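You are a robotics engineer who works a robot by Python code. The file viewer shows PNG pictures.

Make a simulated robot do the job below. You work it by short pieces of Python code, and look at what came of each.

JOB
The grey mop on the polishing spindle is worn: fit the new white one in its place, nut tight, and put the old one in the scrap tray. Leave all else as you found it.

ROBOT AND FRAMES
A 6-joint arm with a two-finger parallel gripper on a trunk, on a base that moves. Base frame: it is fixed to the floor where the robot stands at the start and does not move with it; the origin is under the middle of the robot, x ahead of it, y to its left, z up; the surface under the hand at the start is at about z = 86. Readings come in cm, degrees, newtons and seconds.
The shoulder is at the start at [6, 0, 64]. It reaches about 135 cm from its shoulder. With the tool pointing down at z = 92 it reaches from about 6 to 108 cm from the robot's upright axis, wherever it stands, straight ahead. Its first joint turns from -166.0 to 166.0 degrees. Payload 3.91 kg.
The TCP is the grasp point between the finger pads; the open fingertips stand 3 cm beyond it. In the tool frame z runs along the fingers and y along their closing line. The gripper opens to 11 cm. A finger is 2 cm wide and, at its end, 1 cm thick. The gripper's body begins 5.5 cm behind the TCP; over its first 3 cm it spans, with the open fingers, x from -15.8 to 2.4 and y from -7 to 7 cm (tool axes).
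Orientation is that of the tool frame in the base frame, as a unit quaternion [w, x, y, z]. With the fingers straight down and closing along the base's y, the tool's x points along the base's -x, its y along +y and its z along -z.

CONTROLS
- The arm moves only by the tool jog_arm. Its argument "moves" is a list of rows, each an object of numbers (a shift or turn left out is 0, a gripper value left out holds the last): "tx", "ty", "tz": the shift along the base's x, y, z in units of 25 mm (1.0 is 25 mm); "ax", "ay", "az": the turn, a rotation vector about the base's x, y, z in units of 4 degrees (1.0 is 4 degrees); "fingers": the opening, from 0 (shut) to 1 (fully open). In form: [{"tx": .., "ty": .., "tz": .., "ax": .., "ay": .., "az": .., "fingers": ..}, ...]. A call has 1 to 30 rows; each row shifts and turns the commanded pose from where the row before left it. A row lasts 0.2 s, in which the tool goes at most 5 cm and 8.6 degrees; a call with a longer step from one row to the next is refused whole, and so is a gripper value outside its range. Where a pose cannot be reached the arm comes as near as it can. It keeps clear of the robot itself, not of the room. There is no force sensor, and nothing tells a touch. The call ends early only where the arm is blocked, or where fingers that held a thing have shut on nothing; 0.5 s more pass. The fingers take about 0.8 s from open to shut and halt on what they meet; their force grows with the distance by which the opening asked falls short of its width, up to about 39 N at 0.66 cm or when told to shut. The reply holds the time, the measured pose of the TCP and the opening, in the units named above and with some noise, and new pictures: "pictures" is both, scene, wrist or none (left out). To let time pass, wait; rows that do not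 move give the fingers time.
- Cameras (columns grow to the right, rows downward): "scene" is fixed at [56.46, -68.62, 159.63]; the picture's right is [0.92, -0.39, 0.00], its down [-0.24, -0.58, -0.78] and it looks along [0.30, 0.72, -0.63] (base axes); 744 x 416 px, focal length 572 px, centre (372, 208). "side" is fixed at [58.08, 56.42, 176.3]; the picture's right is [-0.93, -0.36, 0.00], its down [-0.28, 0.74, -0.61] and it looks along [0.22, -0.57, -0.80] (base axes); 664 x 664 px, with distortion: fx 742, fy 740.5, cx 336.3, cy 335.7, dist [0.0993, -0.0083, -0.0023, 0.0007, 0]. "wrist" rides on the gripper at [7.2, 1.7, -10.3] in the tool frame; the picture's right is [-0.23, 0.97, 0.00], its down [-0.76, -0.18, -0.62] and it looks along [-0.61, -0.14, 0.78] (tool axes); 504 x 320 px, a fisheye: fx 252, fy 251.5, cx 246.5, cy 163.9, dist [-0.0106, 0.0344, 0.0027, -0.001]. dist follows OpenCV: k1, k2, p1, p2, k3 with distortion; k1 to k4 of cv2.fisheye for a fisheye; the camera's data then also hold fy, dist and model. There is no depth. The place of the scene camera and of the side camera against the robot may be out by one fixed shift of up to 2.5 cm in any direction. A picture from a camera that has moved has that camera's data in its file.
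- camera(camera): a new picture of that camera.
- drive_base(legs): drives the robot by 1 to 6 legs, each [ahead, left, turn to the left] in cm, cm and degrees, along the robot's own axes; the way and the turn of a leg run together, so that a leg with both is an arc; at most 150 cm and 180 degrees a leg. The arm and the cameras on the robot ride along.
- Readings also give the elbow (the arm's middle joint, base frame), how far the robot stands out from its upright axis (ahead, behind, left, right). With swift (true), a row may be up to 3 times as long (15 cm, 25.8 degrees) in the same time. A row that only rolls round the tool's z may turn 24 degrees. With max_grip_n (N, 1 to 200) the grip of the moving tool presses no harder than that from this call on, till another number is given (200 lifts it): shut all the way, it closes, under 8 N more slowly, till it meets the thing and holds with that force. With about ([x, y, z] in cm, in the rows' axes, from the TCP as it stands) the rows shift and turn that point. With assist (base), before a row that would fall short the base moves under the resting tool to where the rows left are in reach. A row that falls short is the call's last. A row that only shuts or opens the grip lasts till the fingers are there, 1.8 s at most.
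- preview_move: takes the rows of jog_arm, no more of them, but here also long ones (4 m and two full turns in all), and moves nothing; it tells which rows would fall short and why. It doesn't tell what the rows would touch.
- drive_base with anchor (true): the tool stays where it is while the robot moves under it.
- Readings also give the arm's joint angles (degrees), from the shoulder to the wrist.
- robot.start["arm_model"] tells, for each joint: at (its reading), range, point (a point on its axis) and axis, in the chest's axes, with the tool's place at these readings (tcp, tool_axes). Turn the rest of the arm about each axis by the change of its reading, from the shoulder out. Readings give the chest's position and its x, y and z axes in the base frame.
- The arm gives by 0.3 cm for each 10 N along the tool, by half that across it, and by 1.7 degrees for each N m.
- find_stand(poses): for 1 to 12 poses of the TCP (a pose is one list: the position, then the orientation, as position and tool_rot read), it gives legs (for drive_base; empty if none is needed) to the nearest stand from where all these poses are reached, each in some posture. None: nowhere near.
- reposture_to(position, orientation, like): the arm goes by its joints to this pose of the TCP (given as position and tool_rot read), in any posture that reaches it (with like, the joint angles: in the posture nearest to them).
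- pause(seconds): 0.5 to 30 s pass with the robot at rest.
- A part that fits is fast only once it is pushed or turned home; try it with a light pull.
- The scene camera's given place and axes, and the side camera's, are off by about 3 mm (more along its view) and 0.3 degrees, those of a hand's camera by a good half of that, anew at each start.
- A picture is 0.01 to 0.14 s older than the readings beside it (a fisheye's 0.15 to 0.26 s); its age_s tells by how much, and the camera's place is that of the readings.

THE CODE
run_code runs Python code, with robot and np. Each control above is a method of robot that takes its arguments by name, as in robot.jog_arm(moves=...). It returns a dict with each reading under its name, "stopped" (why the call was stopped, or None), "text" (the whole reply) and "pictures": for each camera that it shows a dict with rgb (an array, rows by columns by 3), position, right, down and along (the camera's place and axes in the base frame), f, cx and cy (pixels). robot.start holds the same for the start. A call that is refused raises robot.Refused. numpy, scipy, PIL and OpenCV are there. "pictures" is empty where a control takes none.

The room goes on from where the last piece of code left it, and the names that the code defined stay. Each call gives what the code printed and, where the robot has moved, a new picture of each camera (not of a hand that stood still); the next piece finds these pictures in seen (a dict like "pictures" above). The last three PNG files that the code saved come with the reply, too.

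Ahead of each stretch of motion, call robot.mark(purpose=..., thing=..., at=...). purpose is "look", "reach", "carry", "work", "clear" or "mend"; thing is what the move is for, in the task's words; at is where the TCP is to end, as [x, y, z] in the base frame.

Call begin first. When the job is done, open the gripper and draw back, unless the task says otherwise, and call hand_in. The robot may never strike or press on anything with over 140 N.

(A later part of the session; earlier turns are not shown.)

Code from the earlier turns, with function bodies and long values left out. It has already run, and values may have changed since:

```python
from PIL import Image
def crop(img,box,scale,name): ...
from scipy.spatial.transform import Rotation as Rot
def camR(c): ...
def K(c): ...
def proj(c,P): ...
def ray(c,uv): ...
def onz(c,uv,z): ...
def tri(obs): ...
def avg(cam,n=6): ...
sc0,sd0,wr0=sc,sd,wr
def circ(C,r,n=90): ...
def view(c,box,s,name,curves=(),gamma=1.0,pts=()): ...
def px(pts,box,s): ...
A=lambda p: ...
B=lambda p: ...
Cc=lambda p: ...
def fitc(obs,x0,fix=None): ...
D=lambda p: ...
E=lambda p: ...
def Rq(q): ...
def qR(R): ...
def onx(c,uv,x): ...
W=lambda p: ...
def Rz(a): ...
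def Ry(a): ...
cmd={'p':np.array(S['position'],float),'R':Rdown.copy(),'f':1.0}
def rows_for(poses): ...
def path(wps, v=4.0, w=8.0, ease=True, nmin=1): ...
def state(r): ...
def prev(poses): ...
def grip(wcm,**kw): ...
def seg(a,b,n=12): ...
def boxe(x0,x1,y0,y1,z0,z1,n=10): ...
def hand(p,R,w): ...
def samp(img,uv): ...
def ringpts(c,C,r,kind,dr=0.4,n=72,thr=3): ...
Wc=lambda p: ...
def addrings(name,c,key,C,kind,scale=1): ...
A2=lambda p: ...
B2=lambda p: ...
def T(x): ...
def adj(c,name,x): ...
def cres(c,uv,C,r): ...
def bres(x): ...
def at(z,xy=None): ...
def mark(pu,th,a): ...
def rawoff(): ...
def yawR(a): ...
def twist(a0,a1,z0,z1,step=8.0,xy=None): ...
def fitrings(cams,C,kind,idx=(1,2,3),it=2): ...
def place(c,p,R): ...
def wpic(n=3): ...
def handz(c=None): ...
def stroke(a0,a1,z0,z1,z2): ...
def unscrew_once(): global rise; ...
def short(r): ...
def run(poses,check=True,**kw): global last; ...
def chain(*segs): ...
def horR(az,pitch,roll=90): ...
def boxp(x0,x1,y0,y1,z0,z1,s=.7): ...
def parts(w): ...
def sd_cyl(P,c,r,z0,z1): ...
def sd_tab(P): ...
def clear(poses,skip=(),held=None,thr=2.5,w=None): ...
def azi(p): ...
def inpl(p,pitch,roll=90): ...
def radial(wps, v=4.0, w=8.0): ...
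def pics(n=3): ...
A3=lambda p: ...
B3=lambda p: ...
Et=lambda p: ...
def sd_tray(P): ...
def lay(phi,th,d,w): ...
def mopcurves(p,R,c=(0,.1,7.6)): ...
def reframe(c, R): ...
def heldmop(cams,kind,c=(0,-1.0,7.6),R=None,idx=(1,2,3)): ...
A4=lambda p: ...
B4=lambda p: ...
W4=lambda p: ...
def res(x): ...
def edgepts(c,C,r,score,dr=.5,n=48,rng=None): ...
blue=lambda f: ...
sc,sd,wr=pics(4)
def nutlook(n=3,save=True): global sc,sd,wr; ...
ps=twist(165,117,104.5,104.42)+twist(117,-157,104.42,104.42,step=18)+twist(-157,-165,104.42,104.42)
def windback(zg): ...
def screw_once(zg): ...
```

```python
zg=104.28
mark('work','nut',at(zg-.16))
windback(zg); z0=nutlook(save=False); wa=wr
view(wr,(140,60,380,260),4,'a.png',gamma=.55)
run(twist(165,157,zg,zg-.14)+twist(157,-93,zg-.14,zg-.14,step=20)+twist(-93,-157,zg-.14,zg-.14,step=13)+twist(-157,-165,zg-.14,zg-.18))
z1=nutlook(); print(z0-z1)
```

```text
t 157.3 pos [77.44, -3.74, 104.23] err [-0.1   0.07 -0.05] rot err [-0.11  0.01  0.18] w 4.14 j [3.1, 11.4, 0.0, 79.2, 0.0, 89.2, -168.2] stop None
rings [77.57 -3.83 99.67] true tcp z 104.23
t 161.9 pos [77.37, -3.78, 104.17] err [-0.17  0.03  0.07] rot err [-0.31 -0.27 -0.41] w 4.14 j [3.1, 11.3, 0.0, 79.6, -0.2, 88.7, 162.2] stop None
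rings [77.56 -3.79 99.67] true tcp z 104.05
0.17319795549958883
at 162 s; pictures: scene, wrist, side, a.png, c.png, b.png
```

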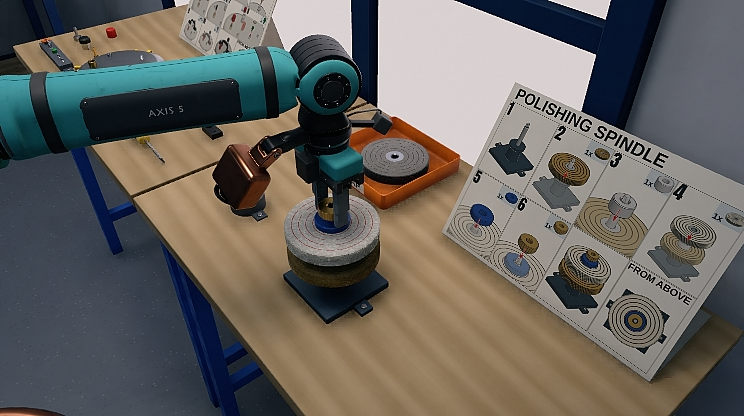

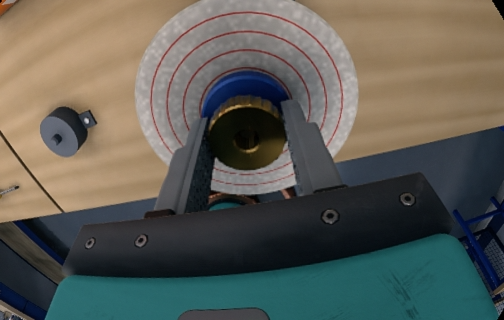

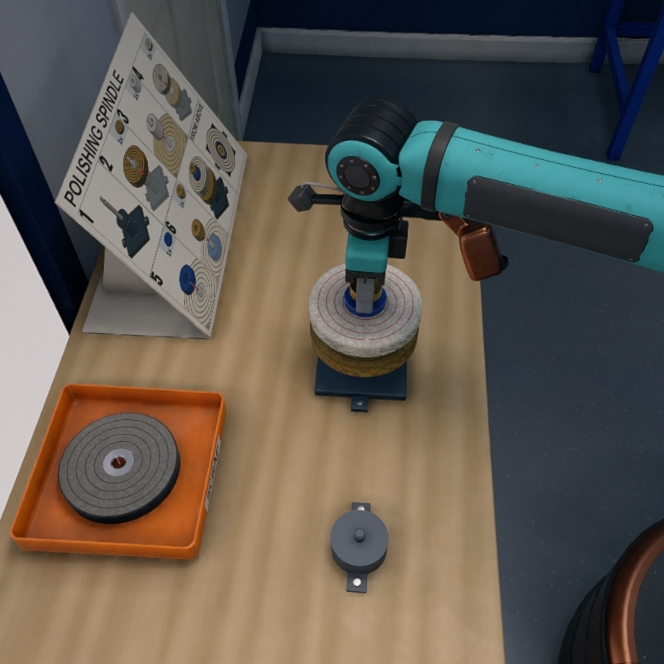

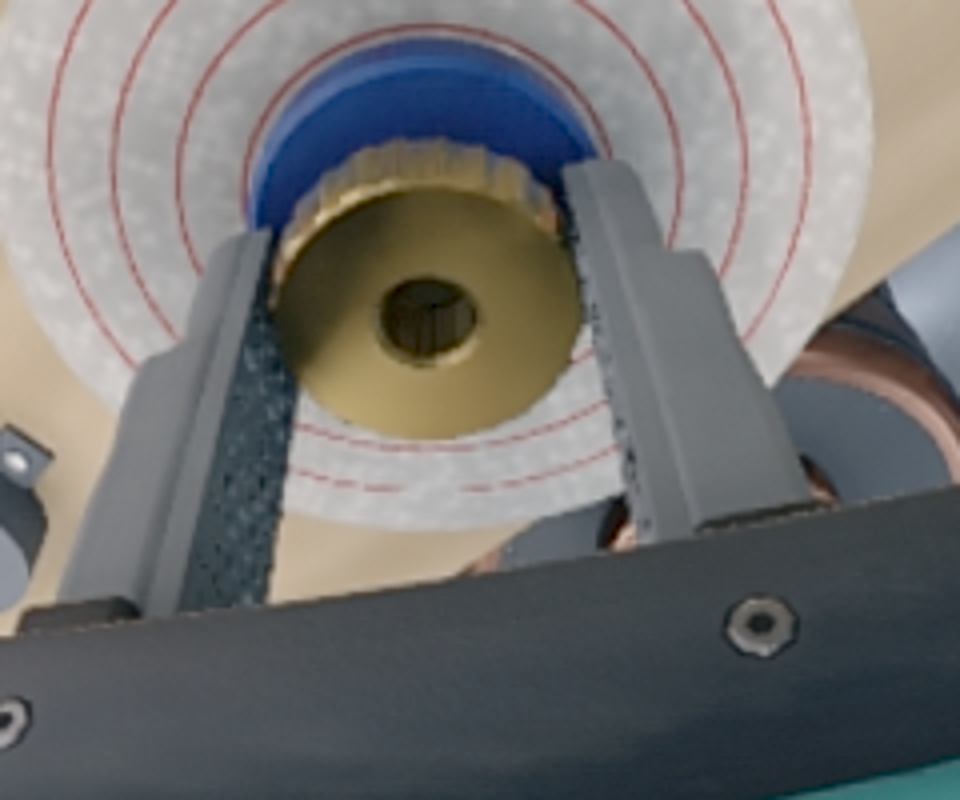

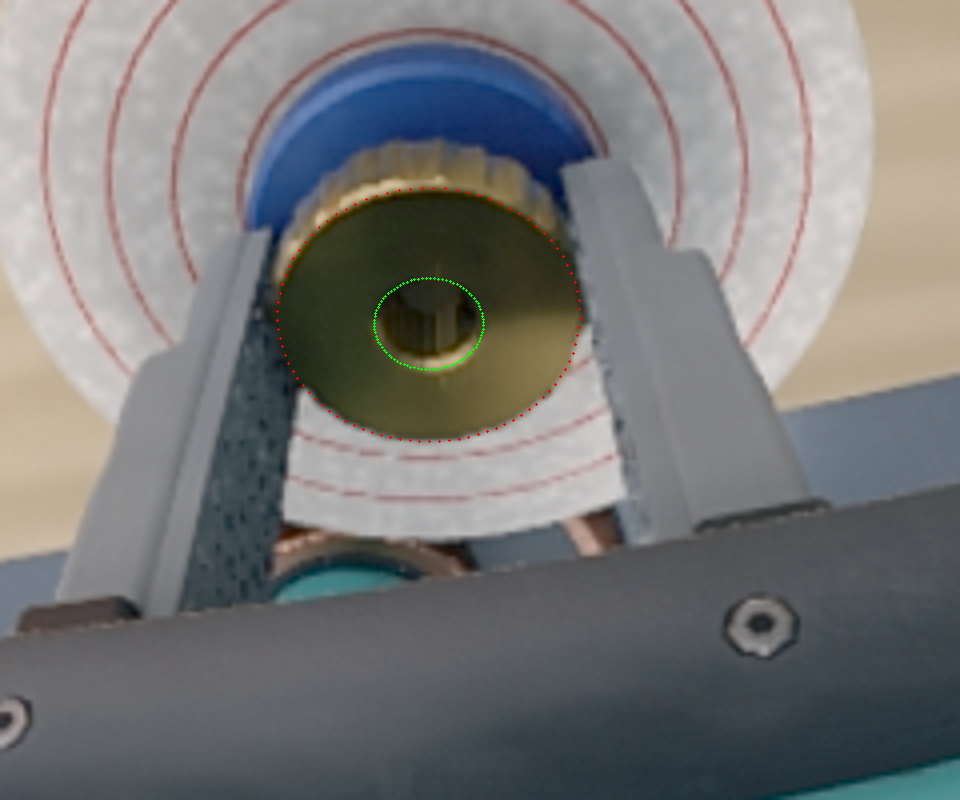

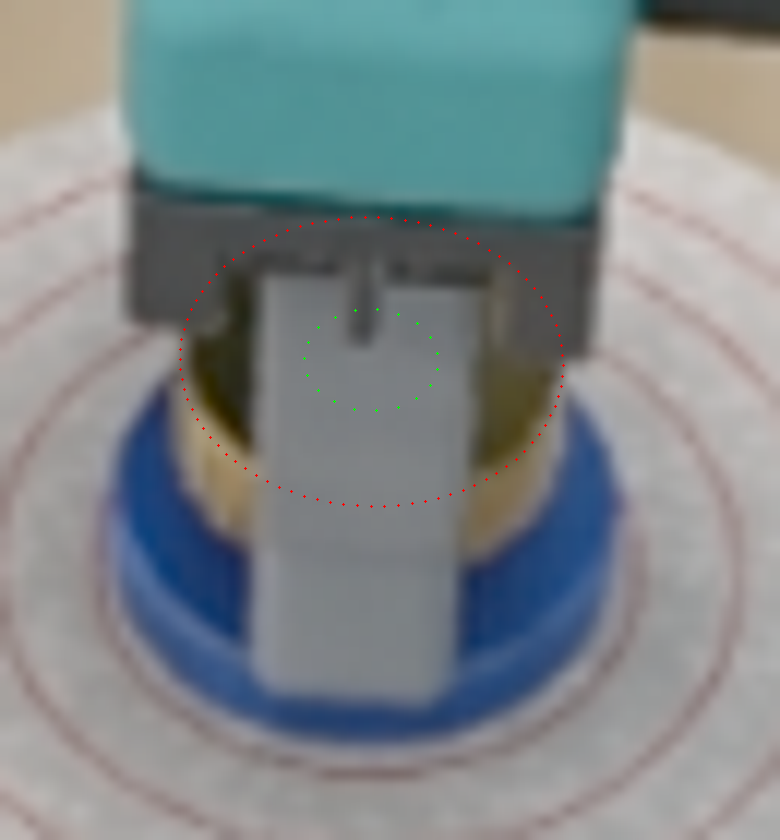

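```python
zg=104.12
mark('work','nut',at(zg-.1))
windback(zg); z0=nutlook(save=False)
strips=[]
def knurl():
    a=np.radians(np.linspace(-55,55,660)); zz=np.linspace(2.6,0.9,70)
    P=np.stack([2.05*np.cos(a)[None]+0*zz[:,None],2.05*np.sin(a)[None]+0*zz[:,None],zz[:,None]+0*a[None]],-1)
    c=place(wr,np.zeros(3),np.eye(3)); uv=proj(c,P.reshape(-1,3)).reshape(70,660,2)
    im=np.stack([samp(wr['rgbf'][...,k],uv) for k in range(3)],-1); strips.append((255*(np.clip(im,0,255)/255)**.55).astype(np.uint8))
    Image.fromarray(np.vstack(strips)).resize((1100,len(strips)*110)).save('a.png')
knurl()
ang=165
while ang>-120:
    z=cmd['p'][2]
    run(twist(ang,ang-48,z,z-.025)); ang-=48
    e=np.degrees(Rot.from_matrix(Rq(last['tool_rot'])@cmd['R'].T).as_rotvec())[2]
    nutlook(save=False); knurl()
    if e>.6 or abs(last['width']-4.14)>.04: break
print(ang); nutlook()
```

```text
t 166.7 pos [77.5, -3.8, 104.16] err [-0.04  0.01  0.04] rot err [0.   0.   0.07] w 4.14 j [3.1, 11.4, 0.0, 79.4, 0.0, 88.8, -168.3] stop None
rings [77.48 -3.8  99.66] true tcp z 104.08
t 168.5 pos [77.51, -3.79, 104.13] err [-0.03  0.02  0.03] rot err [ 0.    0.   -0.09] w 4.14 j [3.1, 11.4, 0.0, 79.4, 0.0, 88.9, -120.1] stop None
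rings [77.5  -3.81 99.66] true tcp z 104.05
t 170.3 pos [77.52, -3.79, 104.12] err [-0.02  0.02  0.05] rot err [0.   0.   0.22] w 4.14 j [3.1, 11.5, 0.0, 79.3, 0.0, 89.0, -72.3] stop None
rings [77.5  -3.82 99.66] true tcp z 104.03
t 172.1 pos [77.3, -3.89, 104.08] err [-0.24 -0.08  0.04] rot err [-0.29  0.3   0.56] w 4.0 j [3.1, 11.5, 0.0, 79.4, -0.1, 89.2, -24.7] stop None
rings [77.63 -3.78 99.62] true tcp z 104.04
21
rings [77.63 -3.78 99.63] true tcp z 104.04
at 172 s; pictures: scene, wrist, side, a.png, c.png, b.png
```

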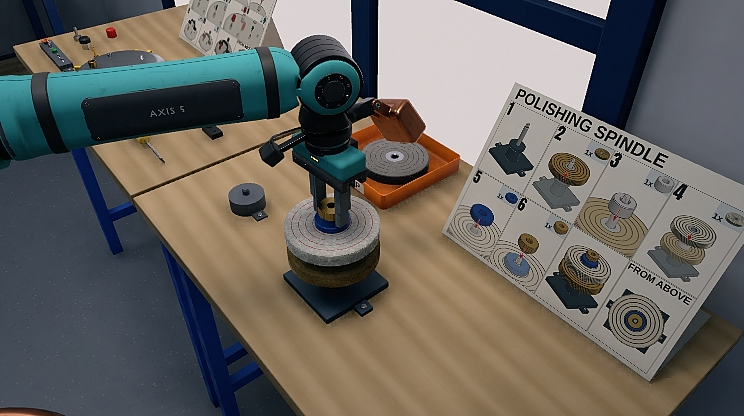

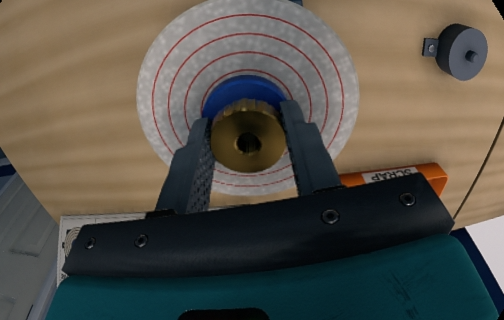

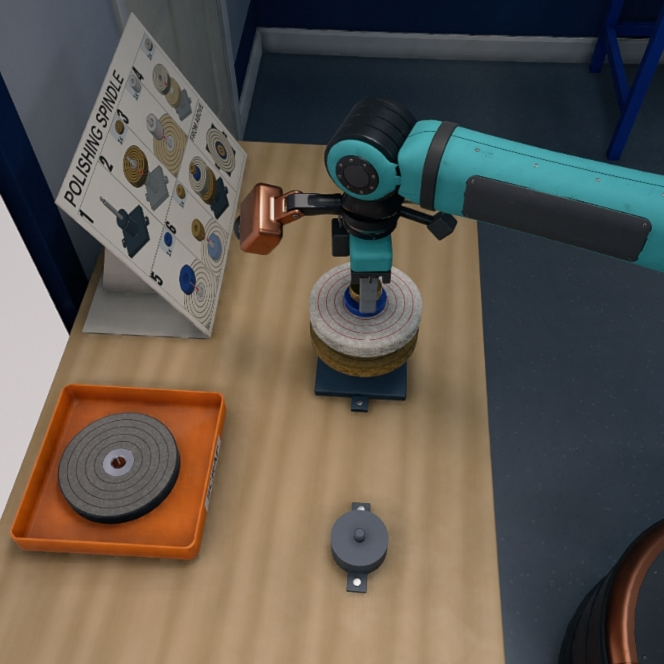

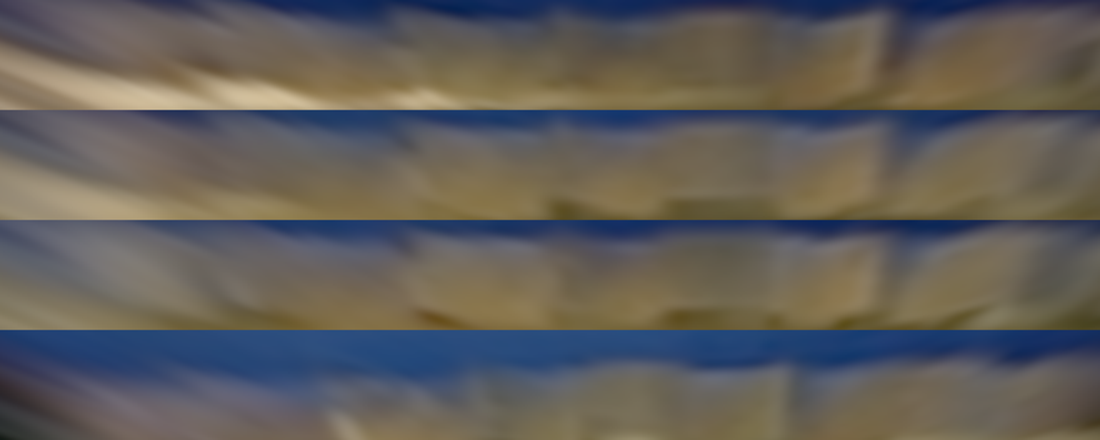

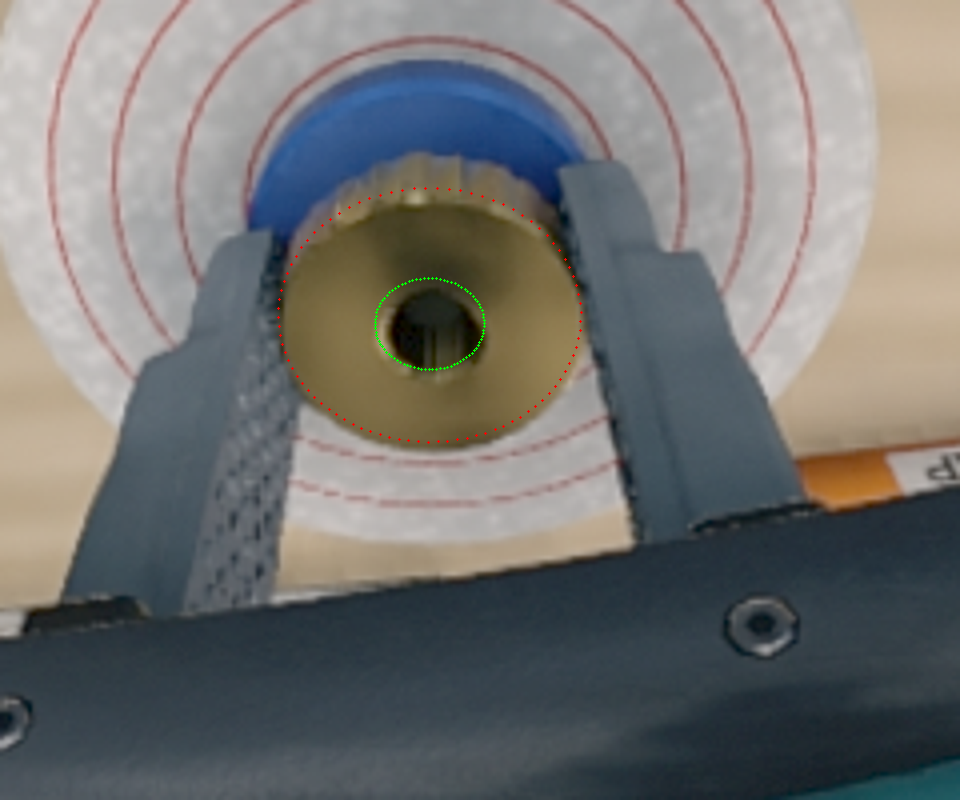

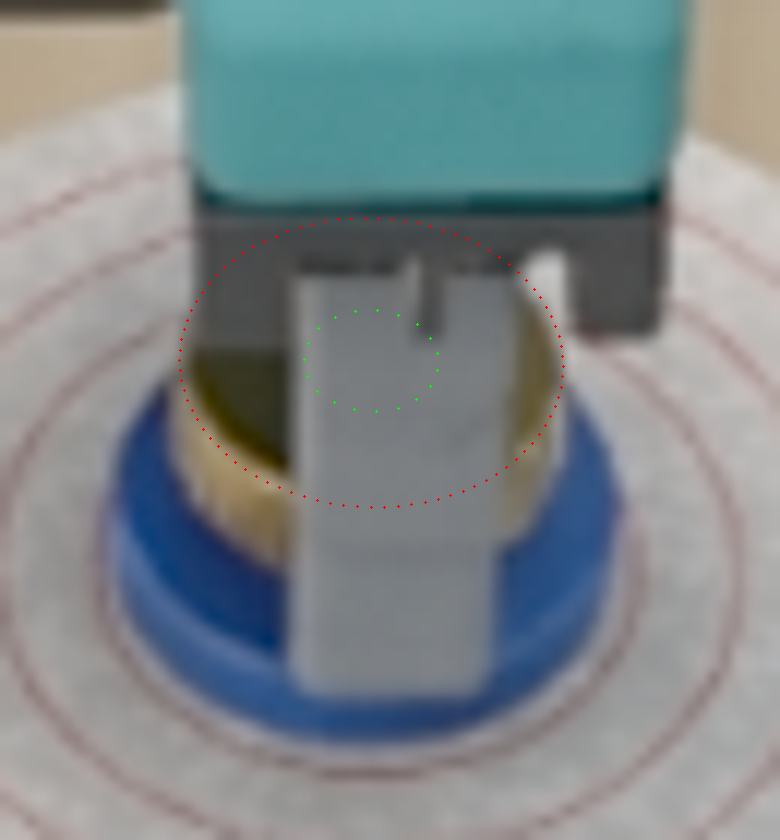

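```python
strips=strips[-1:]
S1=(sc,sd,wr)
for k in range(2):
    z=cmd['p'][2]
    run(twist(ang,ang-10,z,z,step=5)+[(at(z),yawR(ang-10),None)]); ang-=10
    nutlook(save=(k==1)); knurl()
```

```text
t 173.1 pos [77.3, -3.86, 104.08] err [-0.24 -0.05  0.04] rot err [-0.04  0.46  0.93] w 4.0 j [3.1, 11.5, 0.0, 79.3, 0.0, 89.3, -15.1] stop None
rings [77.63 -3.79 99.63] true tcp z 104.04
t 174.2 pos [77.32, -3.84, 104.08] err [-0.22 -0.03  0.04] rot err [0.23 0.23 1.41] w 4.0 j [3.1, 11.5, 0.0, 79.4, 0.1, 89.2, -5.4] stop None
rings [77.62 -3.8  99.62] true tcp z 104.04
at 174 s; pictures: scene, wrist, side, c.png, b.png, a.png
```

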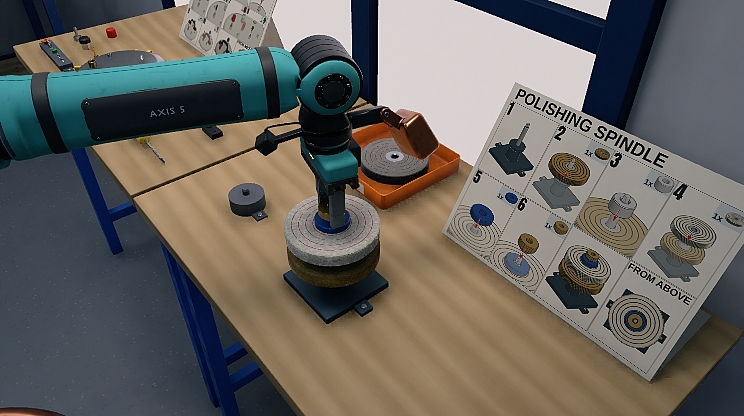

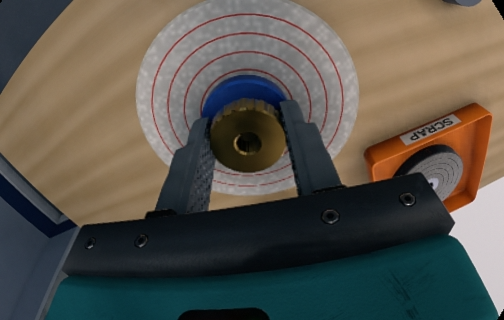

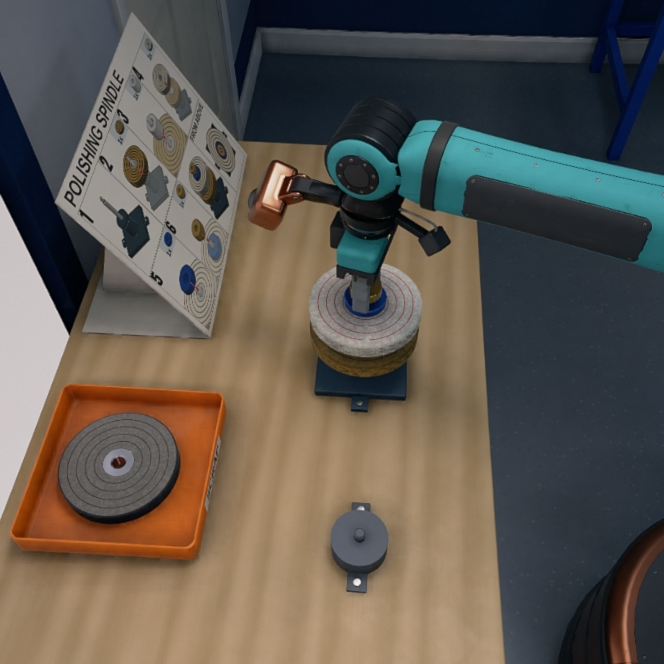

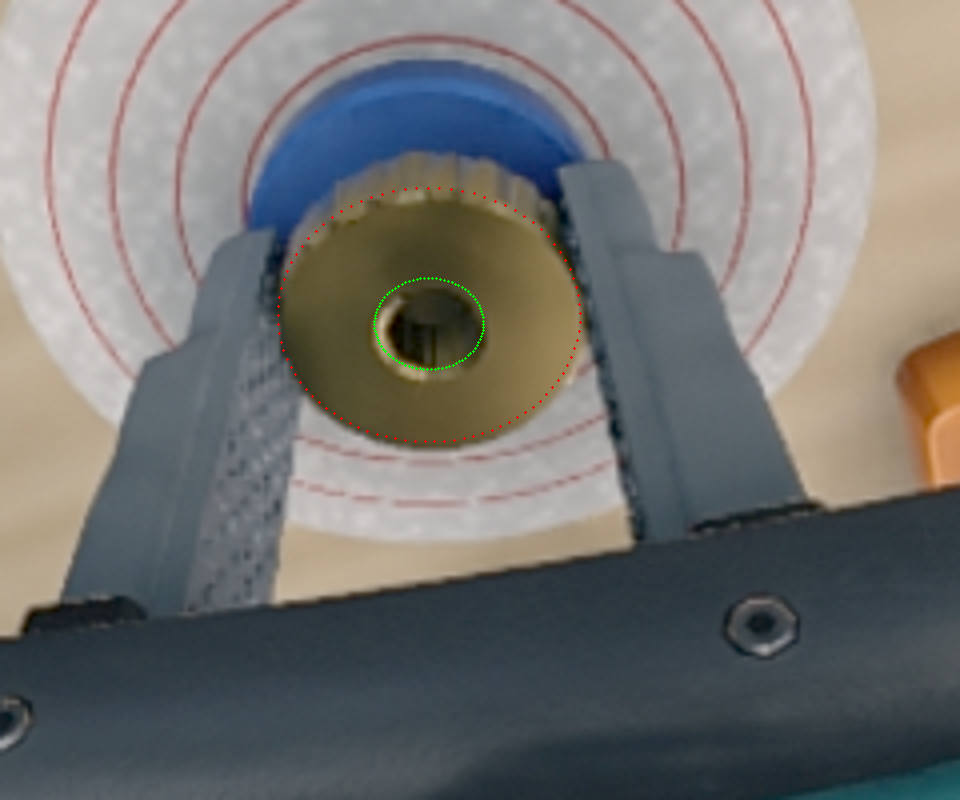

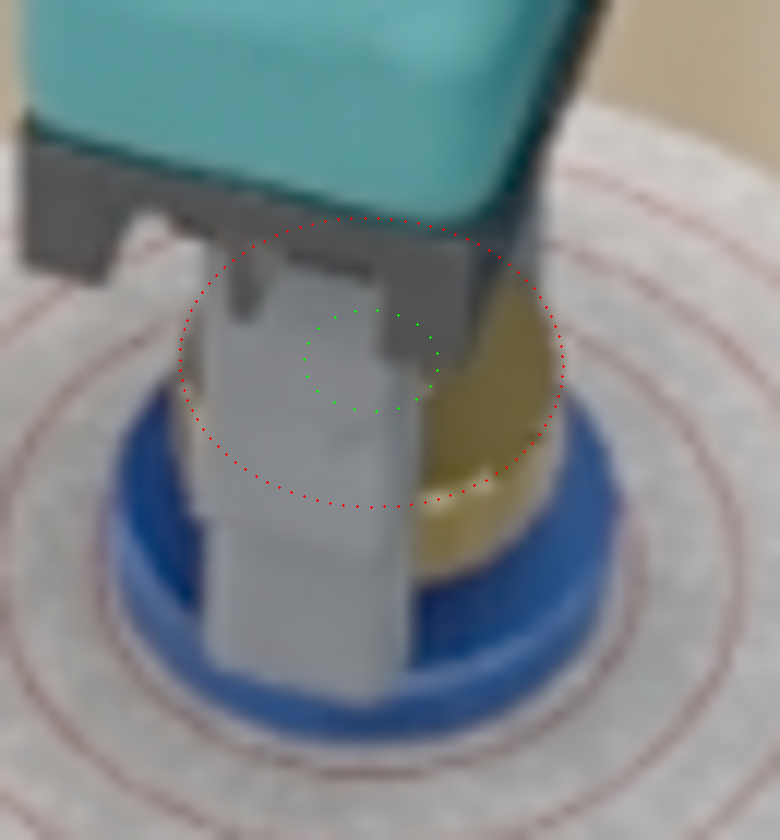

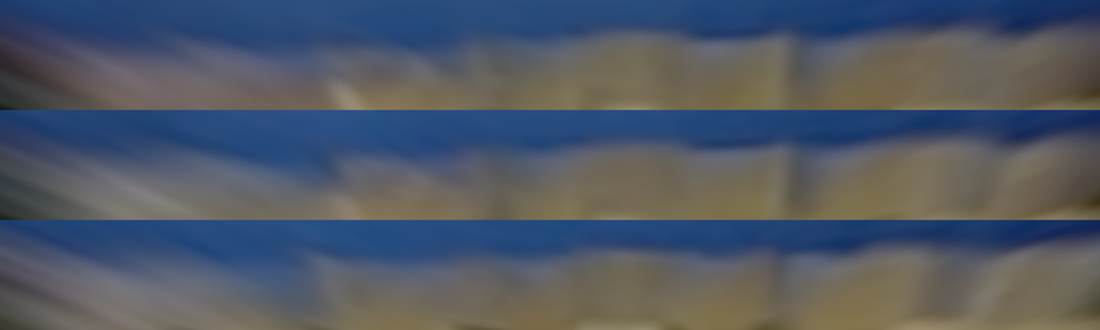

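```python
strips=strips[-1:]
ep=1.41
for k in range(3):
    z=cmd['p'][2]
    run(twist(ang,ang-8,z,z,step=4)+[(at(z),yawR(ang-8),None)]); ang-=8
    e=np.degrees(Rot.from_matrix(Rq(last['tool_rot'])@cmd['R'].T).as_rotvec())[2]
    nutlook(); knurl()
    if e<ep+.1 or e>2.4 or last['width']>4.04: break
    ep=e
```

```text
t 175.1 pos [77.51, -3.71, 104.14] err [-0.03  0.1   0.1 ] rot err [0.26 0.44 1.5 ] w 4.06 j [3.2, 11.6, 0.0, 79.2, 0.2, 89.4, 2.4] stop None
rings [77.53 -3.83 99.62] true tcp z 104.04
at 175 s; pictures: scene, wrist, side, c.png, b.png, a.png
```

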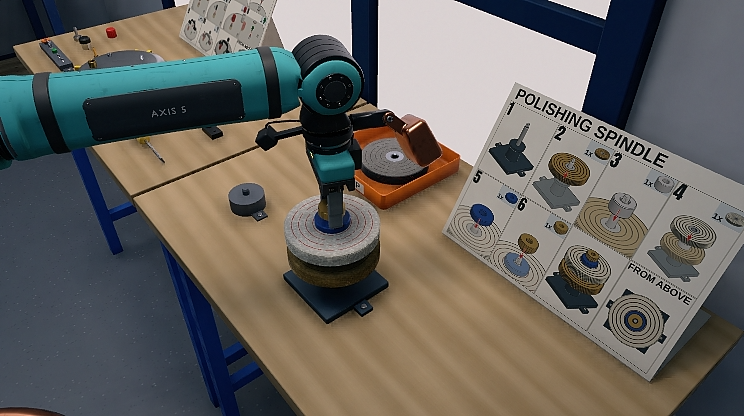

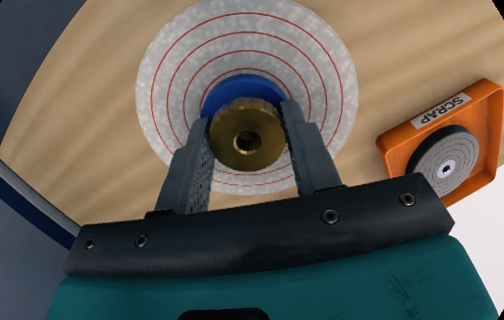

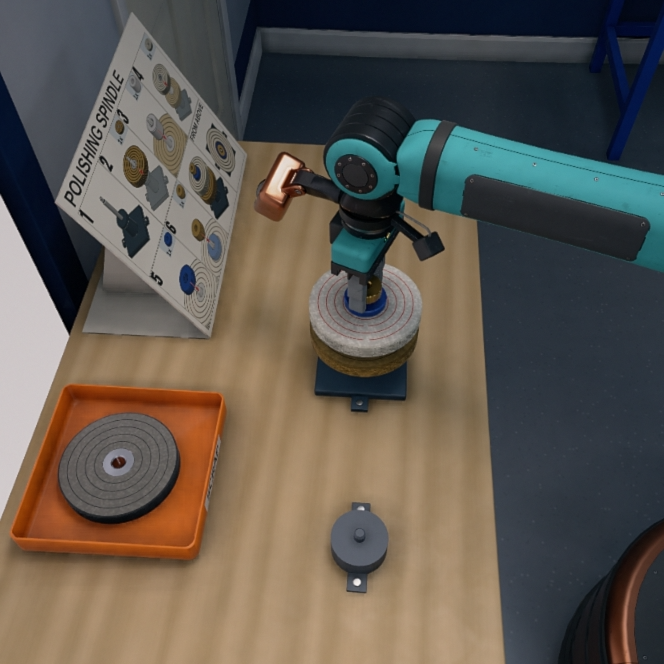

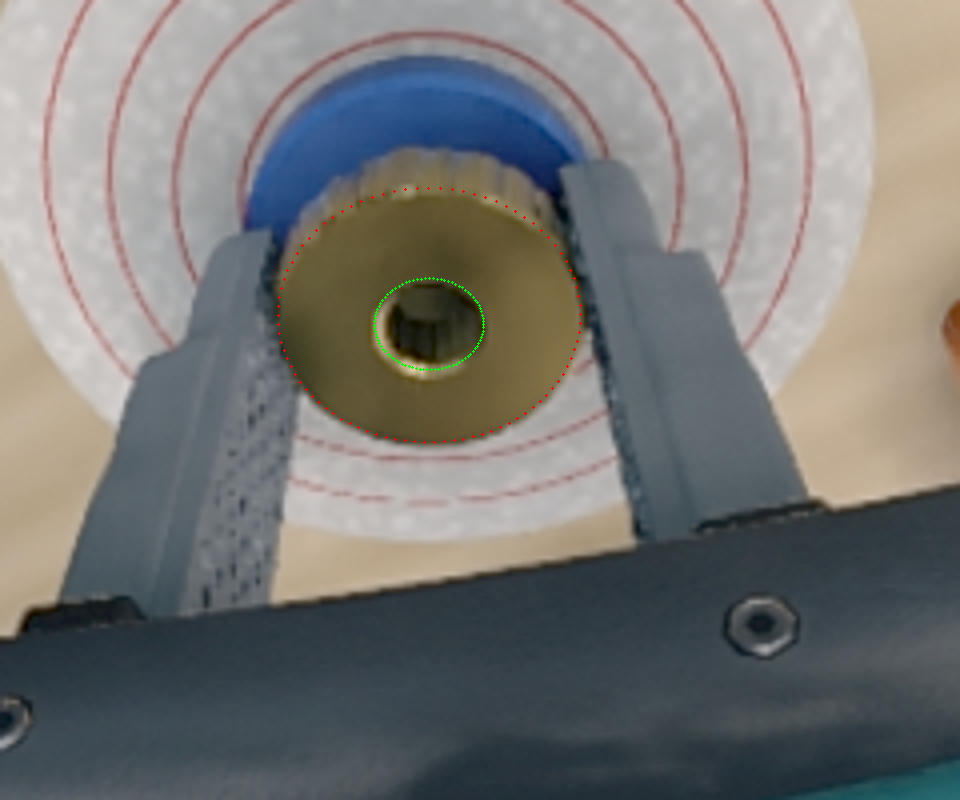

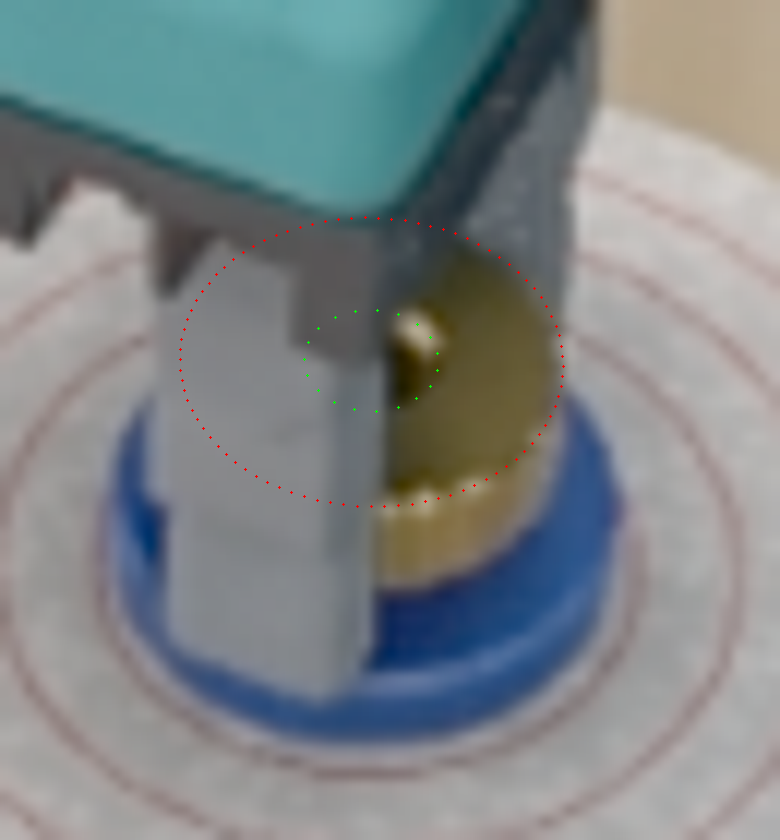

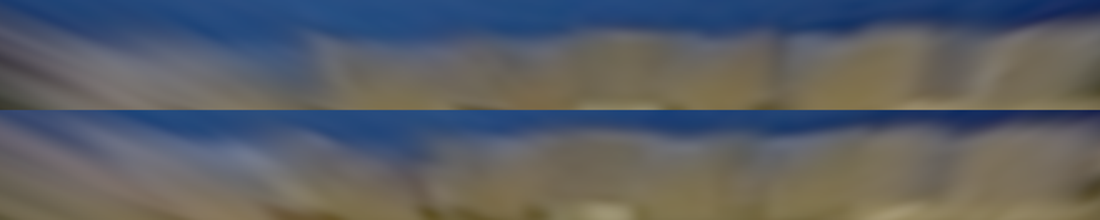

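```python
z=cmd['p'][2]
run(twist(ang,ang-8,z,z,step=4)+[(at(z),yawR(ang-8),None)]); ang-=8
nutlook(save=False); knurl()
run([(at(z+.35),cmd['R'],None)]*2)
nutlook(); knurl()
```

```text
t 176.0 pos [77.49, -3.7, 104.15] err [-0.05  0.11  0.11] rot err [0.36 0.07 0.75] w 4.12 j [3.2, 11.5, 0.0, 79.3, 0.2, 89.1, 11.1] stop None
rings [77.57 -3.82 99.61] true tcp z 104.06
t 176.5 pos [77.5, -3.7, 104.15] err [-0.04  0.11 -0.24] rot err [0.13 0.1  0.52] w 4.12 j [3.1, 11.5, 0.0, 79.3, 0.2, 89.1, 11.3] stop None
rings [77.54 -3.84 99.96] true tcp z 104.06
at 177 s; pictures: scene, wrist, side, c.png, b.png, a.png
```

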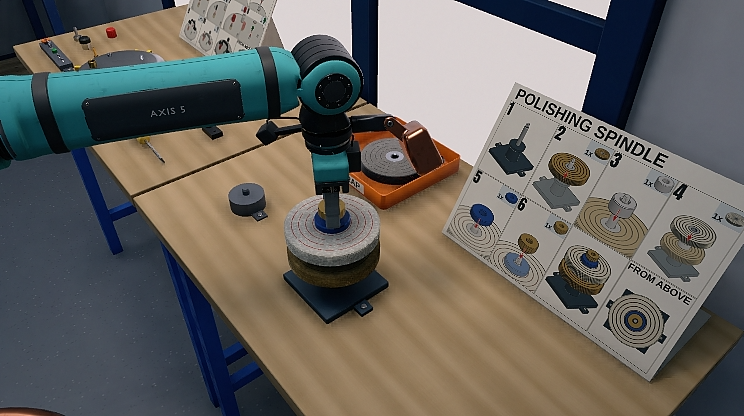

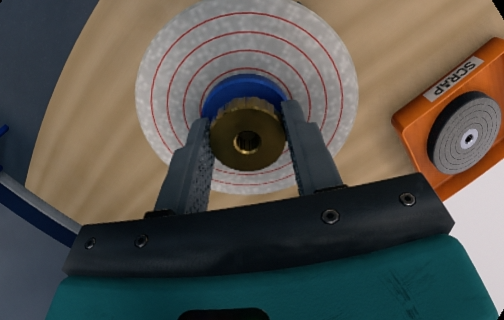

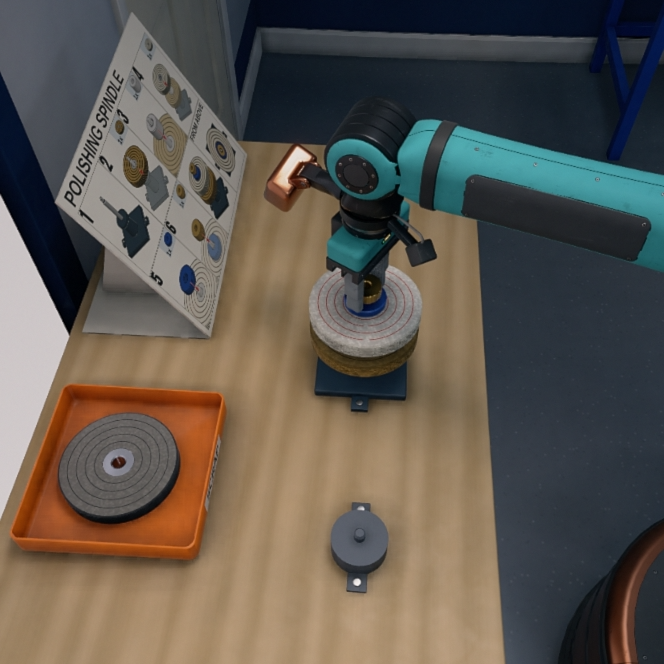

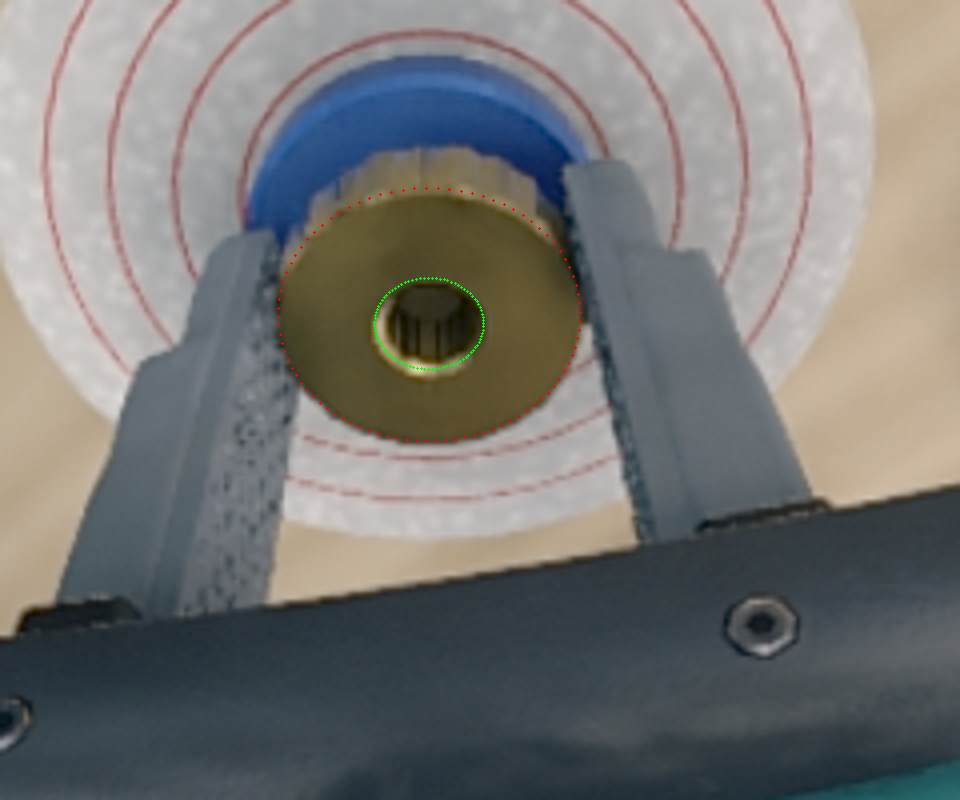

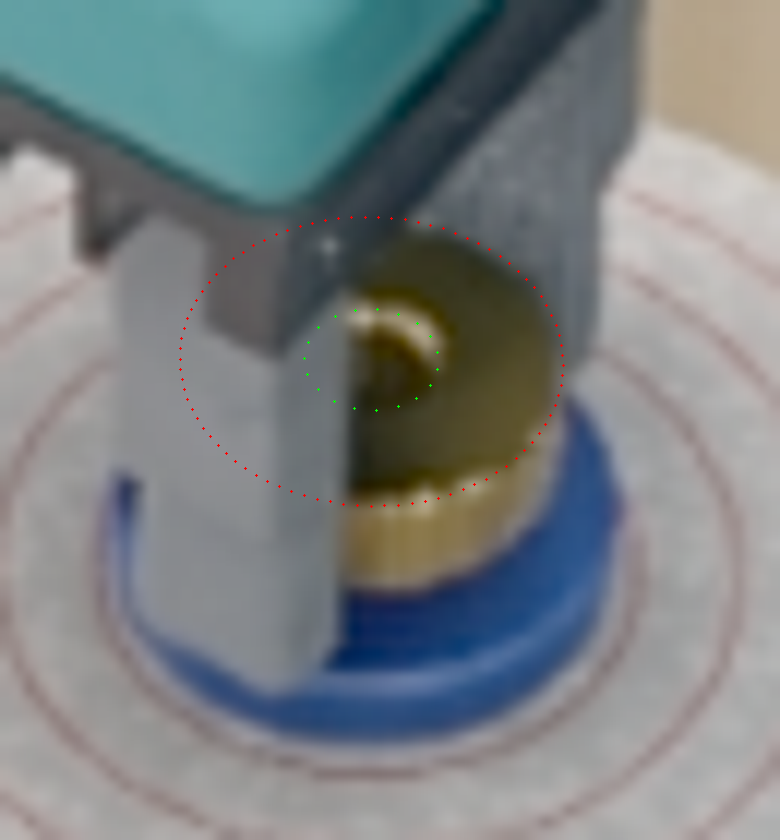

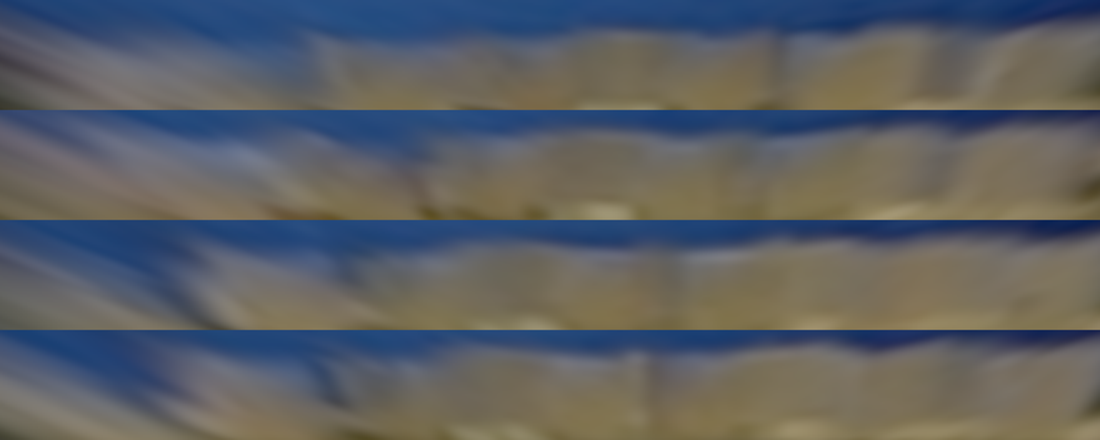

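```python
mark('clear','nut',(62,-3,118))
grip(6.0)
run(path([(at(109),None,8),((72,-3.5,115.5),None,11),((62,-3,118),None,11)],v=3.2))
sc,sd,wr=pics(6)
print('mop',fitrings([sc,sd],at(99.6),'red',it=4))
def pair(a,b,box,s,name):
    ims=[Image.fromarray((255*(c['rgb']/255.)**.6).astype(np.uint8)).crop(box).resize(((box[2]-box[0])*s,(box[3]-box[1])*s),Image.BICUBIC) for c in(a,b)]
    Image.fromarray(np.hstack([np.array(i) for i in ims])).save(name)
pair(sc0,sc,(305,188,360,243),12,'a.png'); pair(sd0,sd,(338,265,393,322),12,'b.png')
for c0,c1,(x0,x1,y0,y1) in((sc0,sc,(318,346,194,224)),(sd0,sd,(347,385,269,307))):
    for c in(c0,c1):
        f=c['rgbf'][y0:y1,x0:x1]; m=np.clip(((f[...,1]-f[...,2])/(f[...,1]+f[...,2]+5)-.08)/.1,0,1)
        print('nut centroid row',round((m.sum(1)*np.arange(y0,y1)).sum()/m.sum(),2),end=' ')
    print()
Image.fromarray(np.clip(abs(sc['rgbf']-sc0['rgbf'])*3,0,255).astype(np.uint8)).save('c.png')
```

```text
t 177.2 pos [77.46, -3.86, 104.51] err [-0.08 -0.05  0.12] rot err [ 0.27  0.31 -0.06] w 6.02 j [3.2, 11.5, 0.0, 79.0, 0.2, 89.5, 11.8] stop None
t 179.7 pos [61.91, -3.04, 118.36] err [-0.09 -0.04  0.36] rot err [ 0.16  0.33 -0.06] w 10.91 j [3.3, -1.6, 0.0, 79.9, 0.2, 101.9, 11.7] stop None
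mop (array([77.49, -3.81, 99.6 ]), 362, np.float64(0.11943723932985391))
nut centroid row 208.2 nut centroid row 208.38 
nut centroid row 287.17 nut centroid row 287.88
at 180 s; pictures: scene, wrist, side, a.png, b.png, c.png
```

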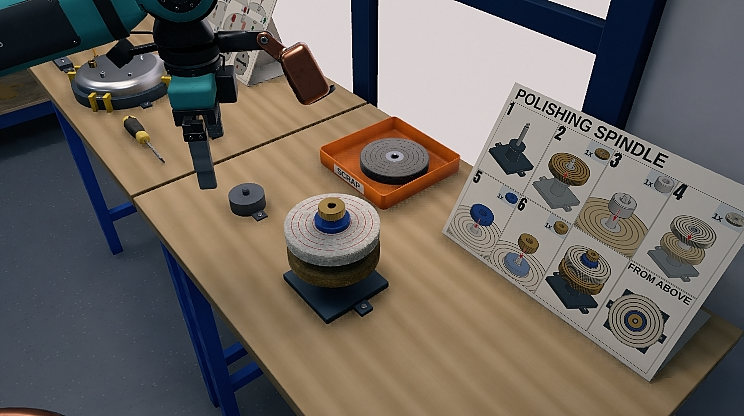

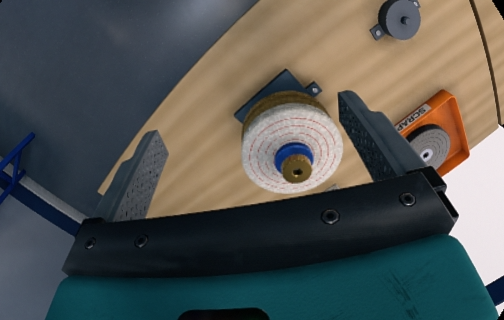

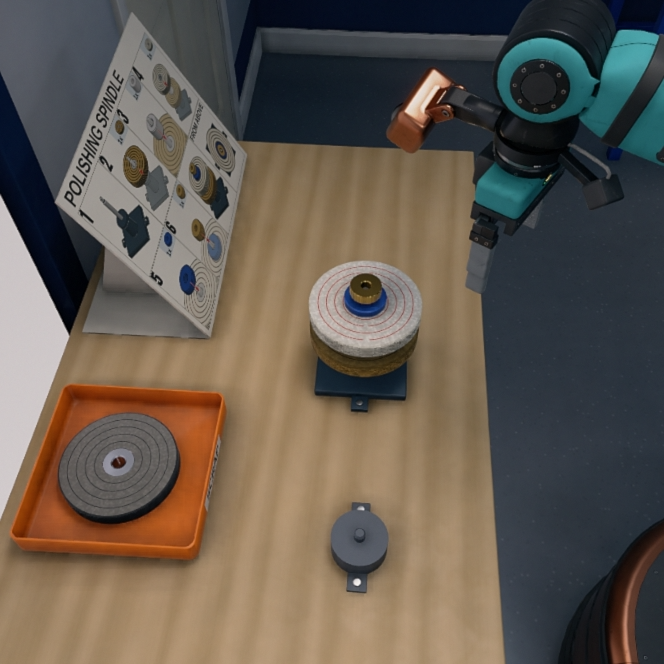

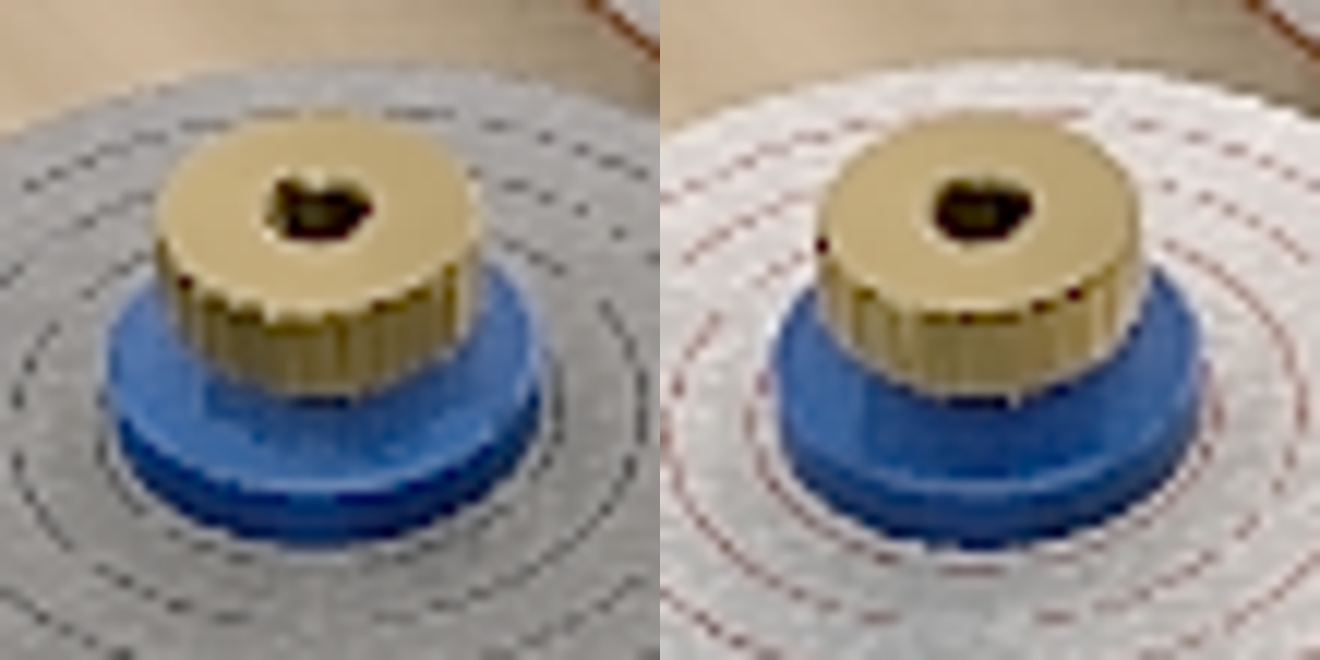

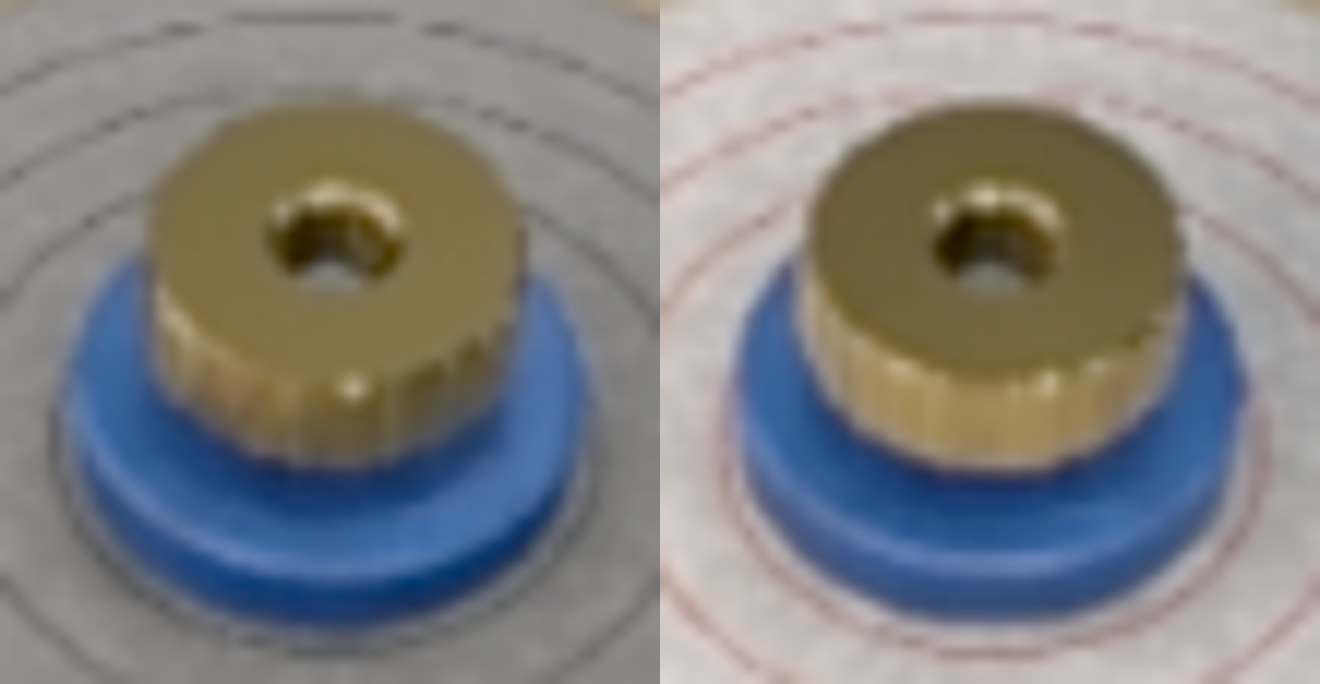

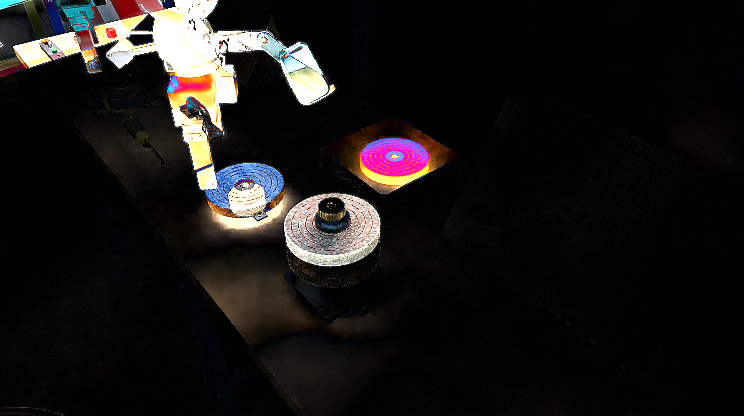

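Request:
hand_in()

```text
Handed in.
```

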